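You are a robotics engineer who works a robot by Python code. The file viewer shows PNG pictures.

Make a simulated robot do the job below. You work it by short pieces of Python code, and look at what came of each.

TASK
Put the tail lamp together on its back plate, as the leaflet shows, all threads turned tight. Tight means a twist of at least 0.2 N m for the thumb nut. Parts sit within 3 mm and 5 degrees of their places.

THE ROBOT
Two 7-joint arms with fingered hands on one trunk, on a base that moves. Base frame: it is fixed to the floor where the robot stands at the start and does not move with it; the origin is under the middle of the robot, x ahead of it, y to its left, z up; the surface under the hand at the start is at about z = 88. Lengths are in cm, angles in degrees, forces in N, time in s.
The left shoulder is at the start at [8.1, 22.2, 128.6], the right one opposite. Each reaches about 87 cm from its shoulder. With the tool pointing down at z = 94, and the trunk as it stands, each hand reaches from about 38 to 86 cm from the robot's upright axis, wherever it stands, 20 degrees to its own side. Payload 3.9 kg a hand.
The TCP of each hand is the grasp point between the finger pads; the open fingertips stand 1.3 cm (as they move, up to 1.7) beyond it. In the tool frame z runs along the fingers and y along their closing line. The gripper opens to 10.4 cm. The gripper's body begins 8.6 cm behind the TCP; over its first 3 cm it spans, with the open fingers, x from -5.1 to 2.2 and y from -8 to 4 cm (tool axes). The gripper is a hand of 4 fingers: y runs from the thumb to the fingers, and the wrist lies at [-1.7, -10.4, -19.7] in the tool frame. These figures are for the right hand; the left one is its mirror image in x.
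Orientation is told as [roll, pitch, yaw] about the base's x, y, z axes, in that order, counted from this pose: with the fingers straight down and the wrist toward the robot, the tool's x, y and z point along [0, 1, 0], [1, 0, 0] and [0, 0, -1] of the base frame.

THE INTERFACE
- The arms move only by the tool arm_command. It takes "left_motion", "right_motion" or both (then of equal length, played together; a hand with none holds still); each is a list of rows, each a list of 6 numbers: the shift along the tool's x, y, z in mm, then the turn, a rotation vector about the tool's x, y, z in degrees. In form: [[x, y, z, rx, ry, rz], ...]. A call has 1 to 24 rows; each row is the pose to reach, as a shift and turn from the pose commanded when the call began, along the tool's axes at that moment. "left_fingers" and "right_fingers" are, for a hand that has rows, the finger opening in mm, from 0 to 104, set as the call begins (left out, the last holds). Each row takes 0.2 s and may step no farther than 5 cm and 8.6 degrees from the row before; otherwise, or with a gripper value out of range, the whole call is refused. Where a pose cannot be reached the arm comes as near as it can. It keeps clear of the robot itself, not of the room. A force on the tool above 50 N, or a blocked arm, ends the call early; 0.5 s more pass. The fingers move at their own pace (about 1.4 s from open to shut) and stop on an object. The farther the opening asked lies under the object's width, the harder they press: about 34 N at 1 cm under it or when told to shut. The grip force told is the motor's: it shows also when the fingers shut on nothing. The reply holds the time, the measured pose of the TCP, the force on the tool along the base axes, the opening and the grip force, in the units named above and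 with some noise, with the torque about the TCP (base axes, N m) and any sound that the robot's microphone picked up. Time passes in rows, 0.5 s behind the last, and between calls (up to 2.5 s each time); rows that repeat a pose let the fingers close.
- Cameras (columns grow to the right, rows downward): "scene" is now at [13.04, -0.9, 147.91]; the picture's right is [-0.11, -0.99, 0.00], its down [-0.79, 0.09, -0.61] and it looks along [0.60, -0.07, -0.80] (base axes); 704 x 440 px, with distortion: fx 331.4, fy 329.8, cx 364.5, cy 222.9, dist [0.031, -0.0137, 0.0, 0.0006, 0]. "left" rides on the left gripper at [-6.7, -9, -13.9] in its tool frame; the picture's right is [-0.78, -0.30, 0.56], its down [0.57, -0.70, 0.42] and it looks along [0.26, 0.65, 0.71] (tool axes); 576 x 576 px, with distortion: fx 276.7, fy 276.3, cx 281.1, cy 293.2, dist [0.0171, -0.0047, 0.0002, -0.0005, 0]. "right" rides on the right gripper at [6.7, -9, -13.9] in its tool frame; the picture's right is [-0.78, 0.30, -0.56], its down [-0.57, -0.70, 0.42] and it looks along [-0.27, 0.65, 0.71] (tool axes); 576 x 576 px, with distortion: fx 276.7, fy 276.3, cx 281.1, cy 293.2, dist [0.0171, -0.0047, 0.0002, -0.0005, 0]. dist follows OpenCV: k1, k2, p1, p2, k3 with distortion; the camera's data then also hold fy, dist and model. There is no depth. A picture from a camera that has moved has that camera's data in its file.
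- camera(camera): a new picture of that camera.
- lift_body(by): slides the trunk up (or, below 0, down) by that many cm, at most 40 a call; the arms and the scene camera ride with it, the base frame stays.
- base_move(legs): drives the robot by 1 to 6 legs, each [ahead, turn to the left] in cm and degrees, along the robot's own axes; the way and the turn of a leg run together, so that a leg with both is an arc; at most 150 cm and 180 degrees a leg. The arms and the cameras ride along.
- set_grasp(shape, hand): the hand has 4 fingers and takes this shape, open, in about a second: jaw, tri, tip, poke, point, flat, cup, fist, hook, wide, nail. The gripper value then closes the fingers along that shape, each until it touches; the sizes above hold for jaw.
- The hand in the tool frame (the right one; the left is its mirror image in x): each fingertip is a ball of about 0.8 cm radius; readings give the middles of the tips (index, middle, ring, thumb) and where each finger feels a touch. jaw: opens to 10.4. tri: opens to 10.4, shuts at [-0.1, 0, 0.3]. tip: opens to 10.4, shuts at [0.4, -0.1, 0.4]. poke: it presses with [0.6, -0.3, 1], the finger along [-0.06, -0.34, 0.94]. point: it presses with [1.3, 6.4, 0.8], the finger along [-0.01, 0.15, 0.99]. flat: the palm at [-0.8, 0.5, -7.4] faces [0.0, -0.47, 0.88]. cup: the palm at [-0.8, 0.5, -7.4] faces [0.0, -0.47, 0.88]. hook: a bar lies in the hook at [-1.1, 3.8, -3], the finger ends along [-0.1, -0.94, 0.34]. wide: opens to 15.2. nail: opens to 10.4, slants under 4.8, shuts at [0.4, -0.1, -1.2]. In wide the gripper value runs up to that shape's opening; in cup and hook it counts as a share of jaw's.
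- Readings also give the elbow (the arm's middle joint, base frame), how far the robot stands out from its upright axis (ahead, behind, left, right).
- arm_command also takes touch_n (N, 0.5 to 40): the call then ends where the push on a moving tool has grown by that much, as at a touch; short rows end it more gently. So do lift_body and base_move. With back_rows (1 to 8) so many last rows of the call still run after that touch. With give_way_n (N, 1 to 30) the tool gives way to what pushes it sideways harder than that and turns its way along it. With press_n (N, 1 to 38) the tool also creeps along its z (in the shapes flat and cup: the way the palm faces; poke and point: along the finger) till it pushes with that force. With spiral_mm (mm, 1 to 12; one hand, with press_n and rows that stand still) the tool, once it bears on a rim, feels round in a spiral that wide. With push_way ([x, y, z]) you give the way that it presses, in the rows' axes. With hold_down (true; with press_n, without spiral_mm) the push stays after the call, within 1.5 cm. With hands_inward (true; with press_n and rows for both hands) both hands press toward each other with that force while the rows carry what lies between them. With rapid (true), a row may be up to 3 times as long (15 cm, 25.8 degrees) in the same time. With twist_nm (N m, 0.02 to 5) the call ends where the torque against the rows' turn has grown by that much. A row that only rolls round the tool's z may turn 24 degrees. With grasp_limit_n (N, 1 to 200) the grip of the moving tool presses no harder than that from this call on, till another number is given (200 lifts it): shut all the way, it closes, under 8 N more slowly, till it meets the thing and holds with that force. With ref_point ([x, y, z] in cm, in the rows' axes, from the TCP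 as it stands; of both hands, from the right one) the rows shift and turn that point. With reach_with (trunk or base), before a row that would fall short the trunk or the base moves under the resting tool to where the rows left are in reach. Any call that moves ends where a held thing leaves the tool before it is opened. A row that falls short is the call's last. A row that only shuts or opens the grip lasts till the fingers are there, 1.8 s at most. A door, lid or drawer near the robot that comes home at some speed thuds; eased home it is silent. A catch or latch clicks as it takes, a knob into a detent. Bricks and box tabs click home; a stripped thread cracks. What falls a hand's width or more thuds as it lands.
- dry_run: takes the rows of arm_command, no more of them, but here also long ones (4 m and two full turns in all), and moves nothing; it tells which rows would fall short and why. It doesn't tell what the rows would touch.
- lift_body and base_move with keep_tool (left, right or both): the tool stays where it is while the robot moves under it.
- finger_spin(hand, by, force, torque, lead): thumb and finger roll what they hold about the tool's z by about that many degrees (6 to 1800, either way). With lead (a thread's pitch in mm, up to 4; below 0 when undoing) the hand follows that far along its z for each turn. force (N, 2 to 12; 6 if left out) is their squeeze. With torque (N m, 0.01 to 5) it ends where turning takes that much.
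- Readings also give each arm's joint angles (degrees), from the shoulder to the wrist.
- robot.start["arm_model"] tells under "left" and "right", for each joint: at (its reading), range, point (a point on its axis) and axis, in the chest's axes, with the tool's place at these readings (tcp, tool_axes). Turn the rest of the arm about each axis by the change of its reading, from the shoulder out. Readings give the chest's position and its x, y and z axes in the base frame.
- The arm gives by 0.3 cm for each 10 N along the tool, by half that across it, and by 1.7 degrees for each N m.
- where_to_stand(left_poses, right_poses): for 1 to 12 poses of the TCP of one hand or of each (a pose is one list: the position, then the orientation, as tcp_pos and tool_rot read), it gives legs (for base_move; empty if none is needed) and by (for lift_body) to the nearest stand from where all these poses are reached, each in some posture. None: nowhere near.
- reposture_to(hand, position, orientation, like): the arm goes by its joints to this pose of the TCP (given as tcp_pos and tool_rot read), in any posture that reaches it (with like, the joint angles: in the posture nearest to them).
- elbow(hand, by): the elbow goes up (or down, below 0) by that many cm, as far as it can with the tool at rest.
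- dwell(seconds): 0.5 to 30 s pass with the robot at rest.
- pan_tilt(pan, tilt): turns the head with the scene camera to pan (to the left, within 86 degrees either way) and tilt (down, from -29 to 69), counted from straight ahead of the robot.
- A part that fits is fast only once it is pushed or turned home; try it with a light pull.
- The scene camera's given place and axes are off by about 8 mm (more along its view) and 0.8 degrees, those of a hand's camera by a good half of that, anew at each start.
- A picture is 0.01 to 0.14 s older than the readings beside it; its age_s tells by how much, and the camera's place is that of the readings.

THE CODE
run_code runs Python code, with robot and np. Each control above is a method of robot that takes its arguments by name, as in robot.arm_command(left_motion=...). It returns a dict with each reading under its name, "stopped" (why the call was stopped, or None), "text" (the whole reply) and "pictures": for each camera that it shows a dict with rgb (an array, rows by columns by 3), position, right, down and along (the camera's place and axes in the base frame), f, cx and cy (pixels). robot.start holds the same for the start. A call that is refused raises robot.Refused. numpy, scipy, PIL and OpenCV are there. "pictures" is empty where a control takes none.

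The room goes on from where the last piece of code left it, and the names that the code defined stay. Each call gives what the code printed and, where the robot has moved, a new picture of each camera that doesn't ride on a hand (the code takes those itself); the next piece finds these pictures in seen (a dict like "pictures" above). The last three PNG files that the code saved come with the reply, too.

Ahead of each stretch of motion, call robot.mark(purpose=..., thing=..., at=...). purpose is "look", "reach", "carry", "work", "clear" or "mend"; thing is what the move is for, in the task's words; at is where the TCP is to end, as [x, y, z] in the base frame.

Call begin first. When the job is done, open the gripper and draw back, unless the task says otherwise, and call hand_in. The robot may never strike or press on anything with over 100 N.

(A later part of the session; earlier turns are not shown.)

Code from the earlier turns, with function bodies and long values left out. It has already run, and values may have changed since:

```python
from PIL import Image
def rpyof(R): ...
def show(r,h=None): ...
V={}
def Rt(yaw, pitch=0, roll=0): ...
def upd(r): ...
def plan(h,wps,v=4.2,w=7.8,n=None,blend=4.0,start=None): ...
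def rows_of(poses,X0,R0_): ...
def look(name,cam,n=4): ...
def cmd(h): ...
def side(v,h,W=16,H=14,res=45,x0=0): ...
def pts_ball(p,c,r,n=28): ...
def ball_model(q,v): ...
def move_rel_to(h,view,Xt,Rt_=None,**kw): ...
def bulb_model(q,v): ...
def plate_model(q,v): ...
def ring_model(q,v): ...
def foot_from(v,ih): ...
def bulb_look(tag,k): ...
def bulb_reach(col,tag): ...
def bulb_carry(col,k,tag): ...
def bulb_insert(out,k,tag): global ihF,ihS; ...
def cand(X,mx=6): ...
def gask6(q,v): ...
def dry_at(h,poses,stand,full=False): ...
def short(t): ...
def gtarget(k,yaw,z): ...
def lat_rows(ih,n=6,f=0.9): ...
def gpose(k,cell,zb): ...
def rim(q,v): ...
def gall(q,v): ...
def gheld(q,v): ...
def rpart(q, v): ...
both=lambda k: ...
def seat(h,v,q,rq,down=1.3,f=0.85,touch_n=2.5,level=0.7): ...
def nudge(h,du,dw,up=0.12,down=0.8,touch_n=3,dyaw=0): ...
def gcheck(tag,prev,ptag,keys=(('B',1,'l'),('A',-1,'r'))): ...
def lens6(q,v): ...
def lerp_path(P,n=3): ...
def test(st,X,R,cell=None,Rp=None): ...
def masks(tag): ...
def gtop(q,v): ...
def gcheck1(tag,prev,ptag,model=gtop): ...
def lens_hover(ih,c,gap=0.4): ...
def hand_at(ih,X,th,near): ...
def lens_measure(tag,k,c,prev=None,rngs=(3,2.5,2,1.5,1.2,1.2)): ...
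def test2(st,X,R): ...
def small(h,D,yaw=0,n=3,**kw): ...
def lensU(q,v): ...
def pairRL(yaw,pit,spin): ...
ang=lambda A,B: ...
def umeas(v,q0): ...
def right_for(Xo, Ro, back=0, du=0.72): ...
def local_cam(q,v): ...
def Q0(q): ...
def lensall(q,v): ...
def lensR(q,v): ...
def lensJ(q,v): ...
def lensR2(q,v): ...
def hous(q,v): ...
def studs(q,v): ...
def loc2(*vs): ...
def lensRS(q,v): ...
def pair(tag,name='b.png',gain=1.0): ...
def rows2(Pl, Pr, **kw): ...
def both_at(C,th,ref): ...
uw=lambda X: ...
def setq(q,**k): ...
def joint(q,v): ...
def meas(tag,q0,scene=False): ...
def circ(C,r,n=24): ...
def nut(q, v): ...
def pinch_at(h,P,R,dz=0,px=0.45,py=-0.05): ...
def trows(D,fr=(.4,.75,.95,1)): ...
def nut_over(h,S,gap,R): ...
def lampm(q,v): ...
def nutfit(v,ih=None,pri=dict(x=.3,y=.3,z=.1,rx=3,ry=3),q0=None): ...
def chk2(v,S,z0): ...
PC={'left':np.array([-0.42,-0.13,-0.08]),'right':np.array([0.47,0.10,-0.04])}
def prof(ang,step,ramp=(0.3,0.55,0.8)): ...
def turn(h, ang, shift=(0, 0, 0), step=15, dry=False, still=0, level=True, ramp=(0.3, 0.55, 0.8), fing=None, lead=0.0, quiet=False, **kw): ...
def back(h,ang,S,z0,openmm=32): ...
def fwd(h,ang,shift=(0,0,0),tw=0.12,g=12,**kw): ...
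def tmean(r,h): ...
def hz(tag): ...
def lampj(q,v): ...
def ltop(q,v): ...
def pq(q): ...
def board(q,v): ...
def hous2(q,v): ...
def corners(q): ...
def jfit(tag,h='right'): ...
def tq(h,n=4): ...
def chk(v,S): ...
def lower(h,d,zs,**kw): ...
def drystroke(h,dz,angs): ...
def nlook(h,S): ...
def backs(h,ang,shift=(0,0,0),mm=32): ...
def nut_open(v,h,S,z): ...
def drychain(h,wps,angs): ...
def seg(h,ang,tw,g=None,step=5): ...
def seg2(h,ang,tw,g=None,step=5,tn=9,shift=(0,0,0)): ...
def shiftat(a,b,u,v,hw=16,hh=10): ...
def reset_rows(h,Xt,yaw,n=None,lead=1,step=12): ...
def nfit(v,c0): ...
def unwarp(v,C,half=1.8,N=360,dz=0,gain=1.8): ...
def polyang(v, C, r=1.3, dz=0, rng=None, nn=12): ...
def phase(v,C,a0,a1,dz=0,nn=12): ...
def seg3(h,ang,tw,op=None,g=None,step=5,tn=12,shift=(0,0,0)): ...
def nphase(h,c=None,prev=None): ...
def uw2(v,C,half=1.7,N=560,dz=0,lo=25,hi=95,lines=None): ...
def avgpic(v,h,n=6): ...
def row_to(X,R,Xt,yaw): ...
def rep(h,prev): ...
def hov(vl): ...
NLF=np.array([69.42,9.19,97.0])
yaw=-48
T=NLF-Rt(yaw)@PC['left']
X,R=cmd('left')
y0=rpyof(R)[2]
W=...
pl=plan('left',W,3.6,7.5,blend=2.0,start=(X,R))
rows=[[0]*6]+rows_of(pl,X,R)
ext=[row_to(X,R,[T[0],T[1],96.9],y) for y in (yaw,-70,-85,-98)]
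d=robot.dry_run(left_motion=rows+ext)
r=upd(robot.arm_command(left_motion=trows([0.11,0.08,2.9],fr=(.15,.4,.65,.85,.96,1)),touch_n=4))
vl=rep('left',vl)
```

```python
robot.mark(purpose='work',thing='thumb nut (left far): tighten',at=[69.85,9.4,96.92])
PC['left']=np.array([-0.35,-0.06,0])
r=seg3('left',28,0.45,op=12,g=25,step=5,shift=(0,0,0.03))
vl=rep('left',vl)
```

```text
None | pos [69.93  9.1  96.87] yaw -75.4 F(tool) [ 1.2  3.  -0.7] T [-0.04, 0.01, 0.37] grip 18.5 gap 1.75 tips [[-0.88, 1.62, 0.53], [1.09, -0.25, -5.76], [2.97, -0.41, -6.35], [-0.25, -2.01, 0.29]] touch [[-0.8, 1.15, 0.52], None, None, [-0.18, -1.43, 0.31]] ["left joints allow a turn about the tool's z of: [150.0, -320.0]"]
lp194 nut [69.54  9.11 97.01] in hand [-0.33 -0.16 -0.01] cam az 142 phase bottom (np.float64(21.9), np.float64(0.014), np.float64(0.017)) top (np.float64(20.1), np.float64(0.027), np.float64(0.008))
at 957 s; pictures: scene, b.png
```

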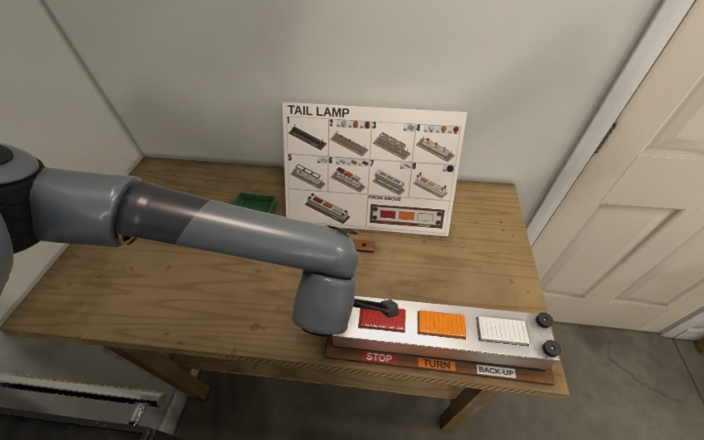

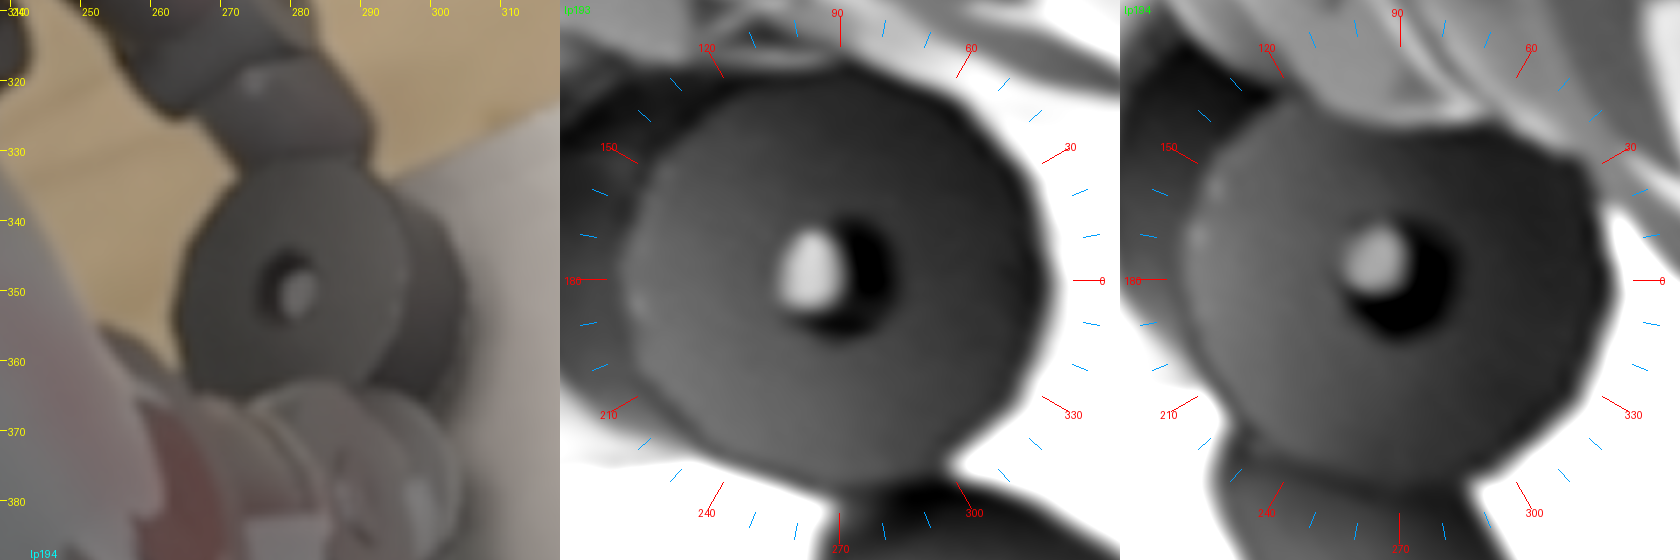

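```python
r=seg3('left',14,0.08,step=4)
vl=rep('left',vl)
```

```text
None | pos [69.45  9.24 96.96] yaw -89.8 F(tool) [-8.9  2.4 -0.7] T [-0.06, 0.04, 0.24] grip 15.6 gap 1.7 tips [[-0.83, 1.48, 0.39], [1.09, -0.25, -5.76], [2.97, -0.41, -6.35], [-0.07, -1.74, 0.19]] touch [[-0.66, 1.16, 0.39], None, None, [0.18, -1.24, 0.23]] ["left joints allow a turn about the tool's z of: [140.0, -340.0]"]
lp195 nut [69.02  9.09 97.03] in hand [-0.38  0.03 -0.1 ] cam az 127 phase bottom (np.float64(14.3), np.float64(0.045), np.float64(0.032)) top (np.float64(27.7), np.float64(0.075), np.float64(0.014))
at 959 s; pictures: scene, b.png
```

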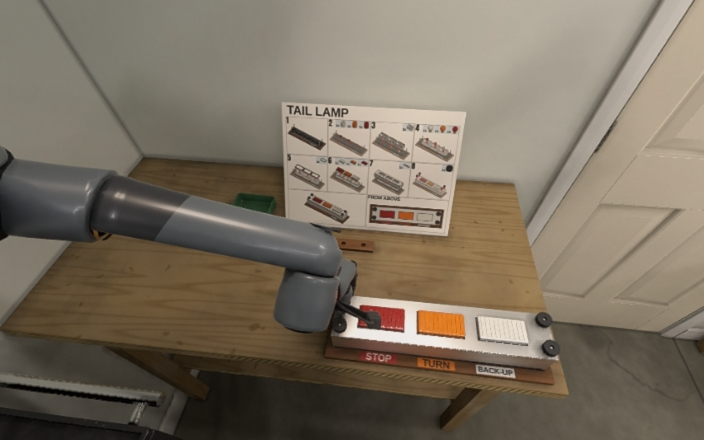

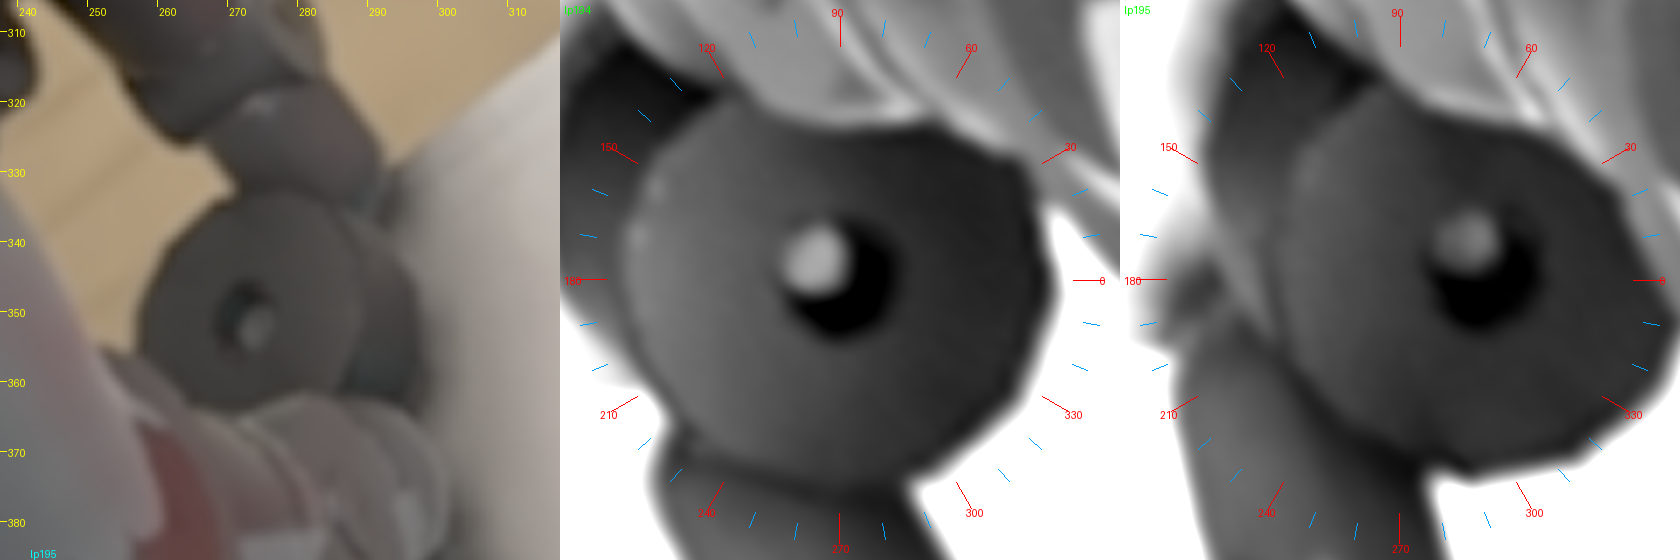

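```python
print(r['text'][-500:])
END=np.array([79.0,20.0,113.0])
robot.mark(purpose='clear',thing='tail lamp',at=END.tolist())
r=upd(robot.arm_command(left_motion=[[0]*6]+[[0,0,-z,0,0,0] for z in (6,20,40)],left_fingers=34));show(r,'left')
X,R=cmd('left')
pl=plan('left',[(np.array([X[0]+1,X[1]+1,105.]),Rt(-90)),(END,Rt(-90))],3.5,7.5,blend=3.0,start=(X,R))
rows=rows_of(pl,X,R);d=robot.dry_run(left_motion=rows);print(len(rows),d['text'][:200])
if 'every row is in reach' in d['text']:
    r=upd(robot.arm_command(left_motion=rows,right_motion=[[0]*6]*len(rows),left_fingers=104,right_fingers=104));show(r);print(r['left_elbow'],r['right_elbow'])
look('s200','scene');look('l200','left');look('r200','right')
pair('200',gain=1.2)
Image.fromarray(np.asarray(V['s200']['rgb'],np.uint8)).crop((290,270,600,410)).resize((1550,700),Image.LANCZOS).save('c.png')
```

```text
, -2.46, 0.31]]
right_joint angles: [7.8, 136.5, -69.5, 111.1, -10.3, 66.4, 26.6]
right_elbow: [14.72, 42.33, 155.98]
left joints allow a turn about the tool's z of: [140.0, -340.0]
trunk travel left (down, up): [-82.7, 11.3]
robot x, y, heading: [58.3, 52.64, -85.8]
stands out: [48.6, 24.4, 46.5, 65.1]
chest position: [58.17, 52.53, 137.04]
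chest axes: [[0.0785, -0.9969, -0.0005], [0.9969, 0.0785, 0.0016], [-0.0016, -0.0007, 1.0]]
head pan, tilt: [5.9, 49.9]
stops so far: 2, the hardest at 60 N
{'clock': 962.5, 'stopped': None, 'robot x, y, heading': [58.3, 52.64, -85.8], 'chest position': [58.28, 52.62, 137.14]}
left pos [ 69.95   9.14 100.74] rot [ -0.1   0.1 -90. ] F [-0.4 -0.1  0.2] T [ 0.01  0.   -0.01] gap 3.47 grip 0.1 q [  74.9   59.9  -93.8  123.8 -145.    64.6  -85.9]
  > left joints allow a turn about the tool's z of: [140.0, -340.0]
  > stops so far: 2, the hardest at 60 N
8 left hand would fall short: row 5, 6, 7, 8 (row 5: joint 4 at its end (1 is at the shoulder); short by 0.7 cm and 0.0 degrees; the last pose is in reach with the trunk moved by -15.0 cm; with reach_wi
at 963 s; pictures: scene, b.png, c.png
```

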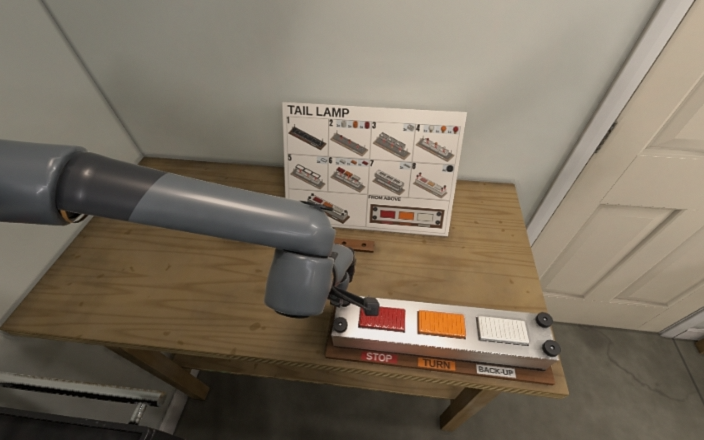

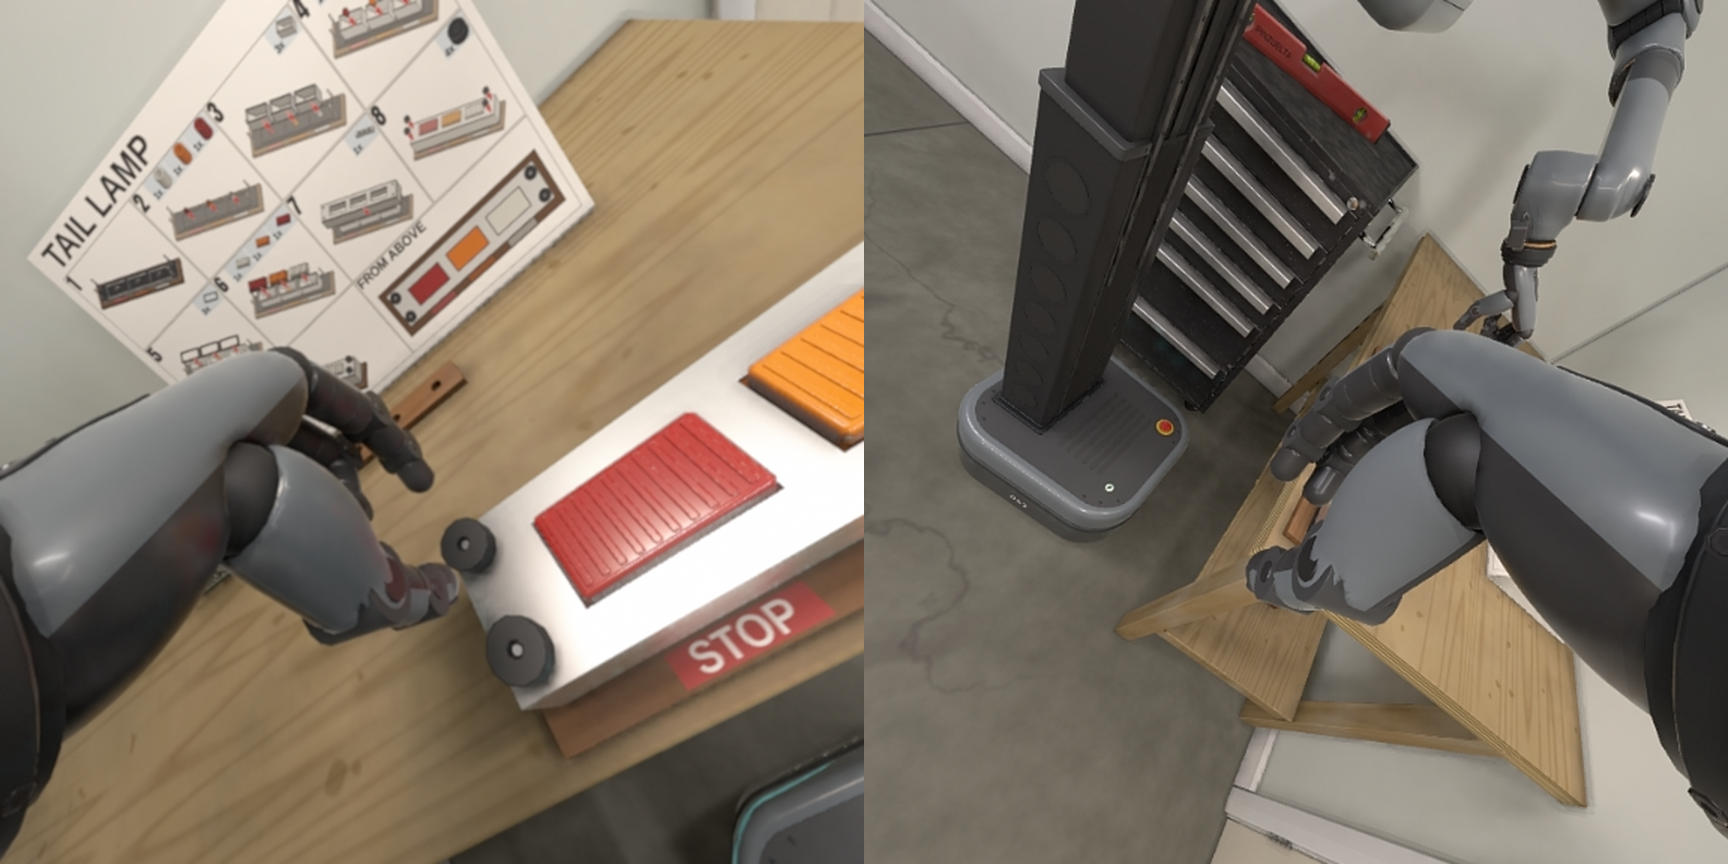

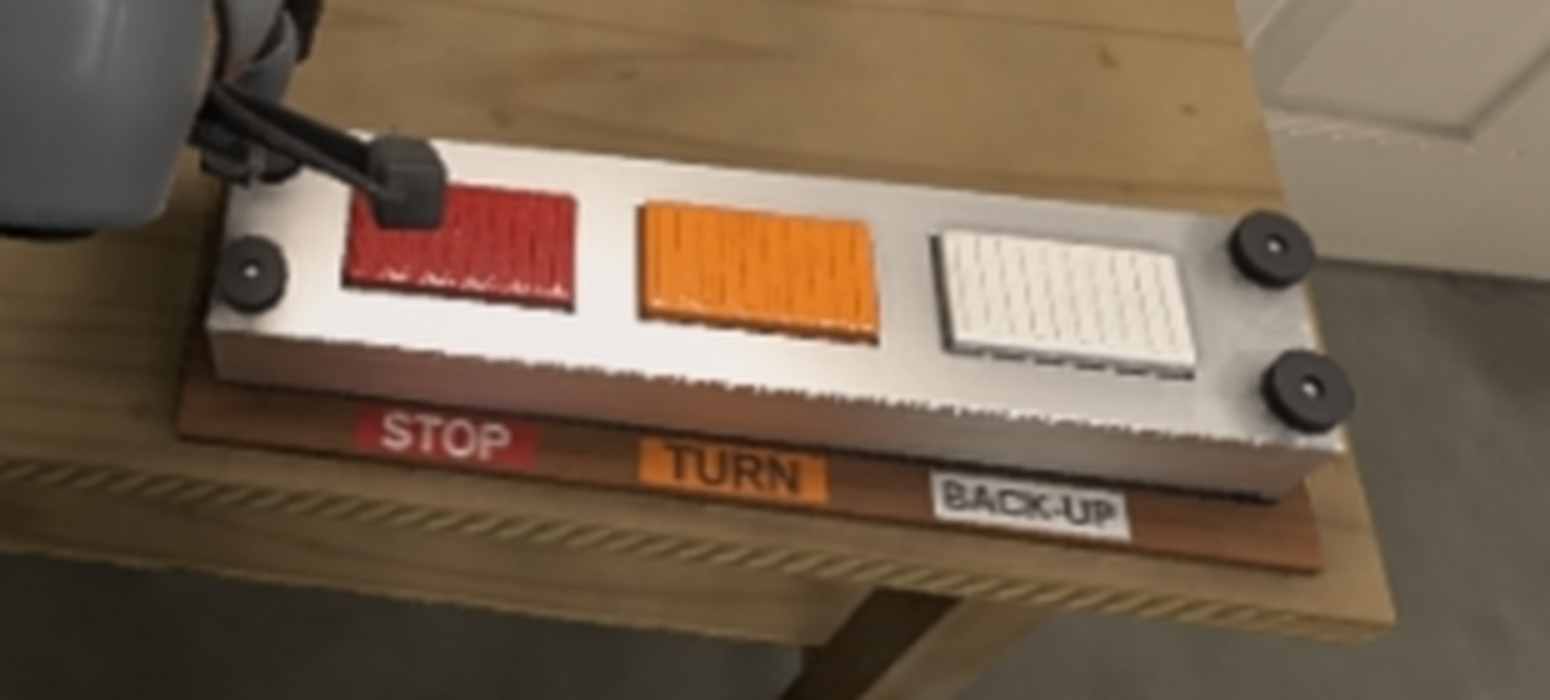

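```python
X,R=cmd('left')
END=np.array([84.0,8.0,113.0])
pl=plan('left',[(np.array([X[0]+1,X[1],105.]),Rt(-90)),(END,Rt(-85))],3.5,7.5,blend=3.0,start=(X,R))
rows=rows_of(pl,X,R);d=robot.dry_run(left_motion=rows);print(len(rows),d['text'][:200])
if 'every row is in reach' in d['text']:
    robot.mark(purpose='clear',thing='tail lamp',at=END.tolist())
    r=upd(robot.arm_command(left_motion=rows,right_motion=[[0]*6]*len(rows),left_fingers=104,right_fingers=104));show(r);print(r['left_elbow'],r['right_elbow'])
look('s201','scene');look('l201','left');avgpic('s201','scene',5)
Image.fromarray(np.asarray(V['l201']['rgb'],np.uint8)).resize((1152,1152),Image.LANCZOS).save('b.png')
Image.fromarray(np.asarray(V['s201']['rgb'],np.uint8)).crop((290,270,600,410)).resize((1550,700),Image.LANCZOS).save('c.png')
```

```text
8 every row is in reach
left fingertips at the last pose, as now bent (base frame): [[83.3, 5.5, 112.6], [85.1, 8.5, 117.6], [86.9, 9.0, 118.4], [83.8, 10.6, 112.7]]
{'clock': 964.6, 'stopped': None, 'robot x, y, heading': [58.31, 52.64, -85.8], 'chest position': [58.31, 52.62, 137.14]}
left pos [ 84.08   7.85 113.09] rot [ -0.2   0.  -85.1] F [-0.3 -0.2  0. ] T [-0.01  0.01  0.03] gap 9.93 grip 0.0 q [  83.8   97.3  -91.2  130.8 -119.7   51.4 -113.4]
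right pos [ 13.97  23.99 111.89] rot [-0.2  0.  10.2] F [-0.3  0.8  0.5] T [ 0.01 -0.01 -0.03] gap 9.45 grip 0.0 q [  7.8 136.5 -69.5 111.  -10.3  66.4  26.5]
  > left joints allow a turn about the tool's z of: [30.0, -320.0]
  > right joints allow a turn about the tool's z of: [50.0, -180.0]
  > stops so far: 2, the hardest at 60 N
[108.39, 39.61, 146.37] [14.72, 42.33, 155.98]
at 974 s; pictures: scene, b.png, c.png
```

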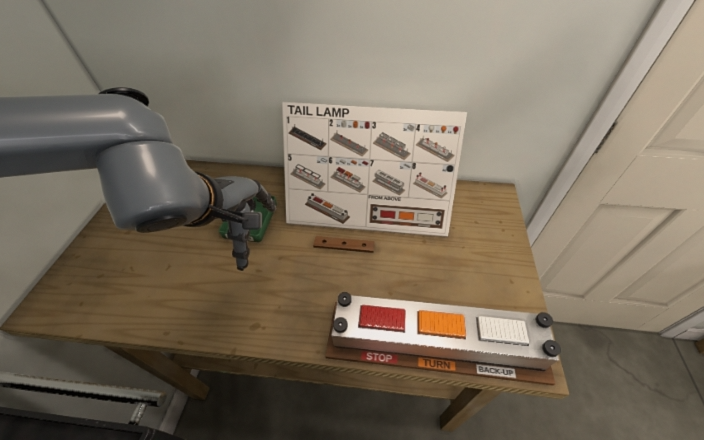

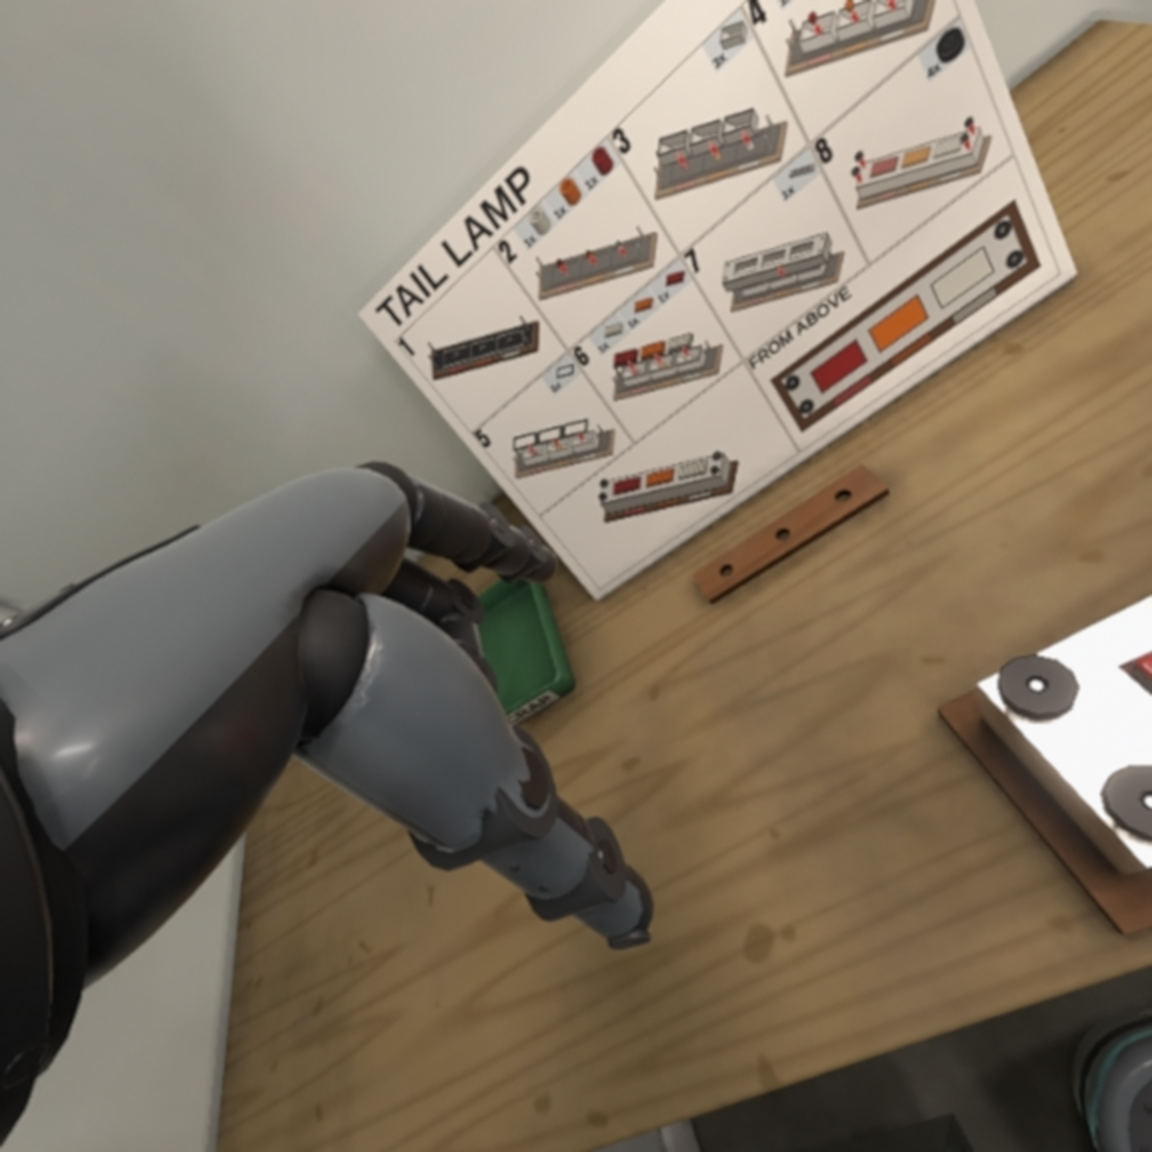

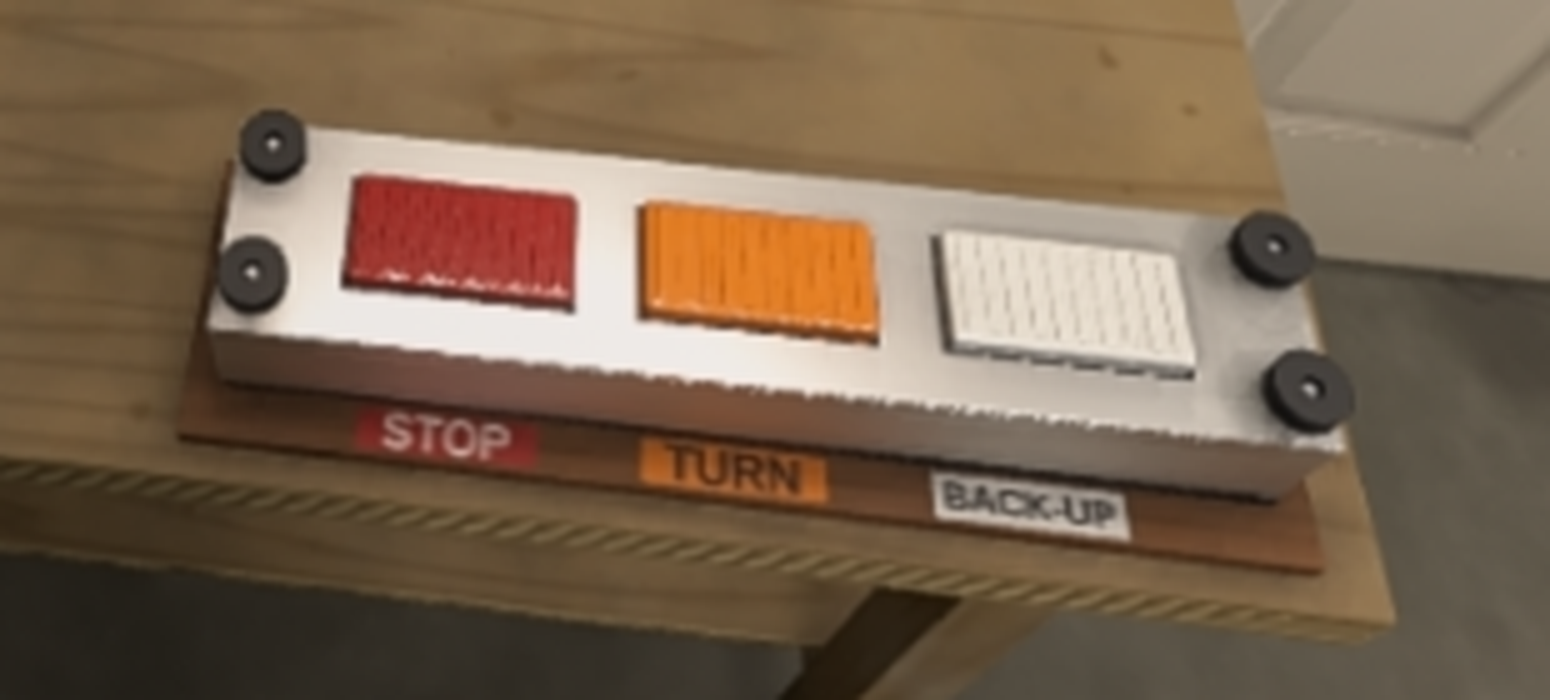

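Request:
hand_in()

```text
Handed in.
```

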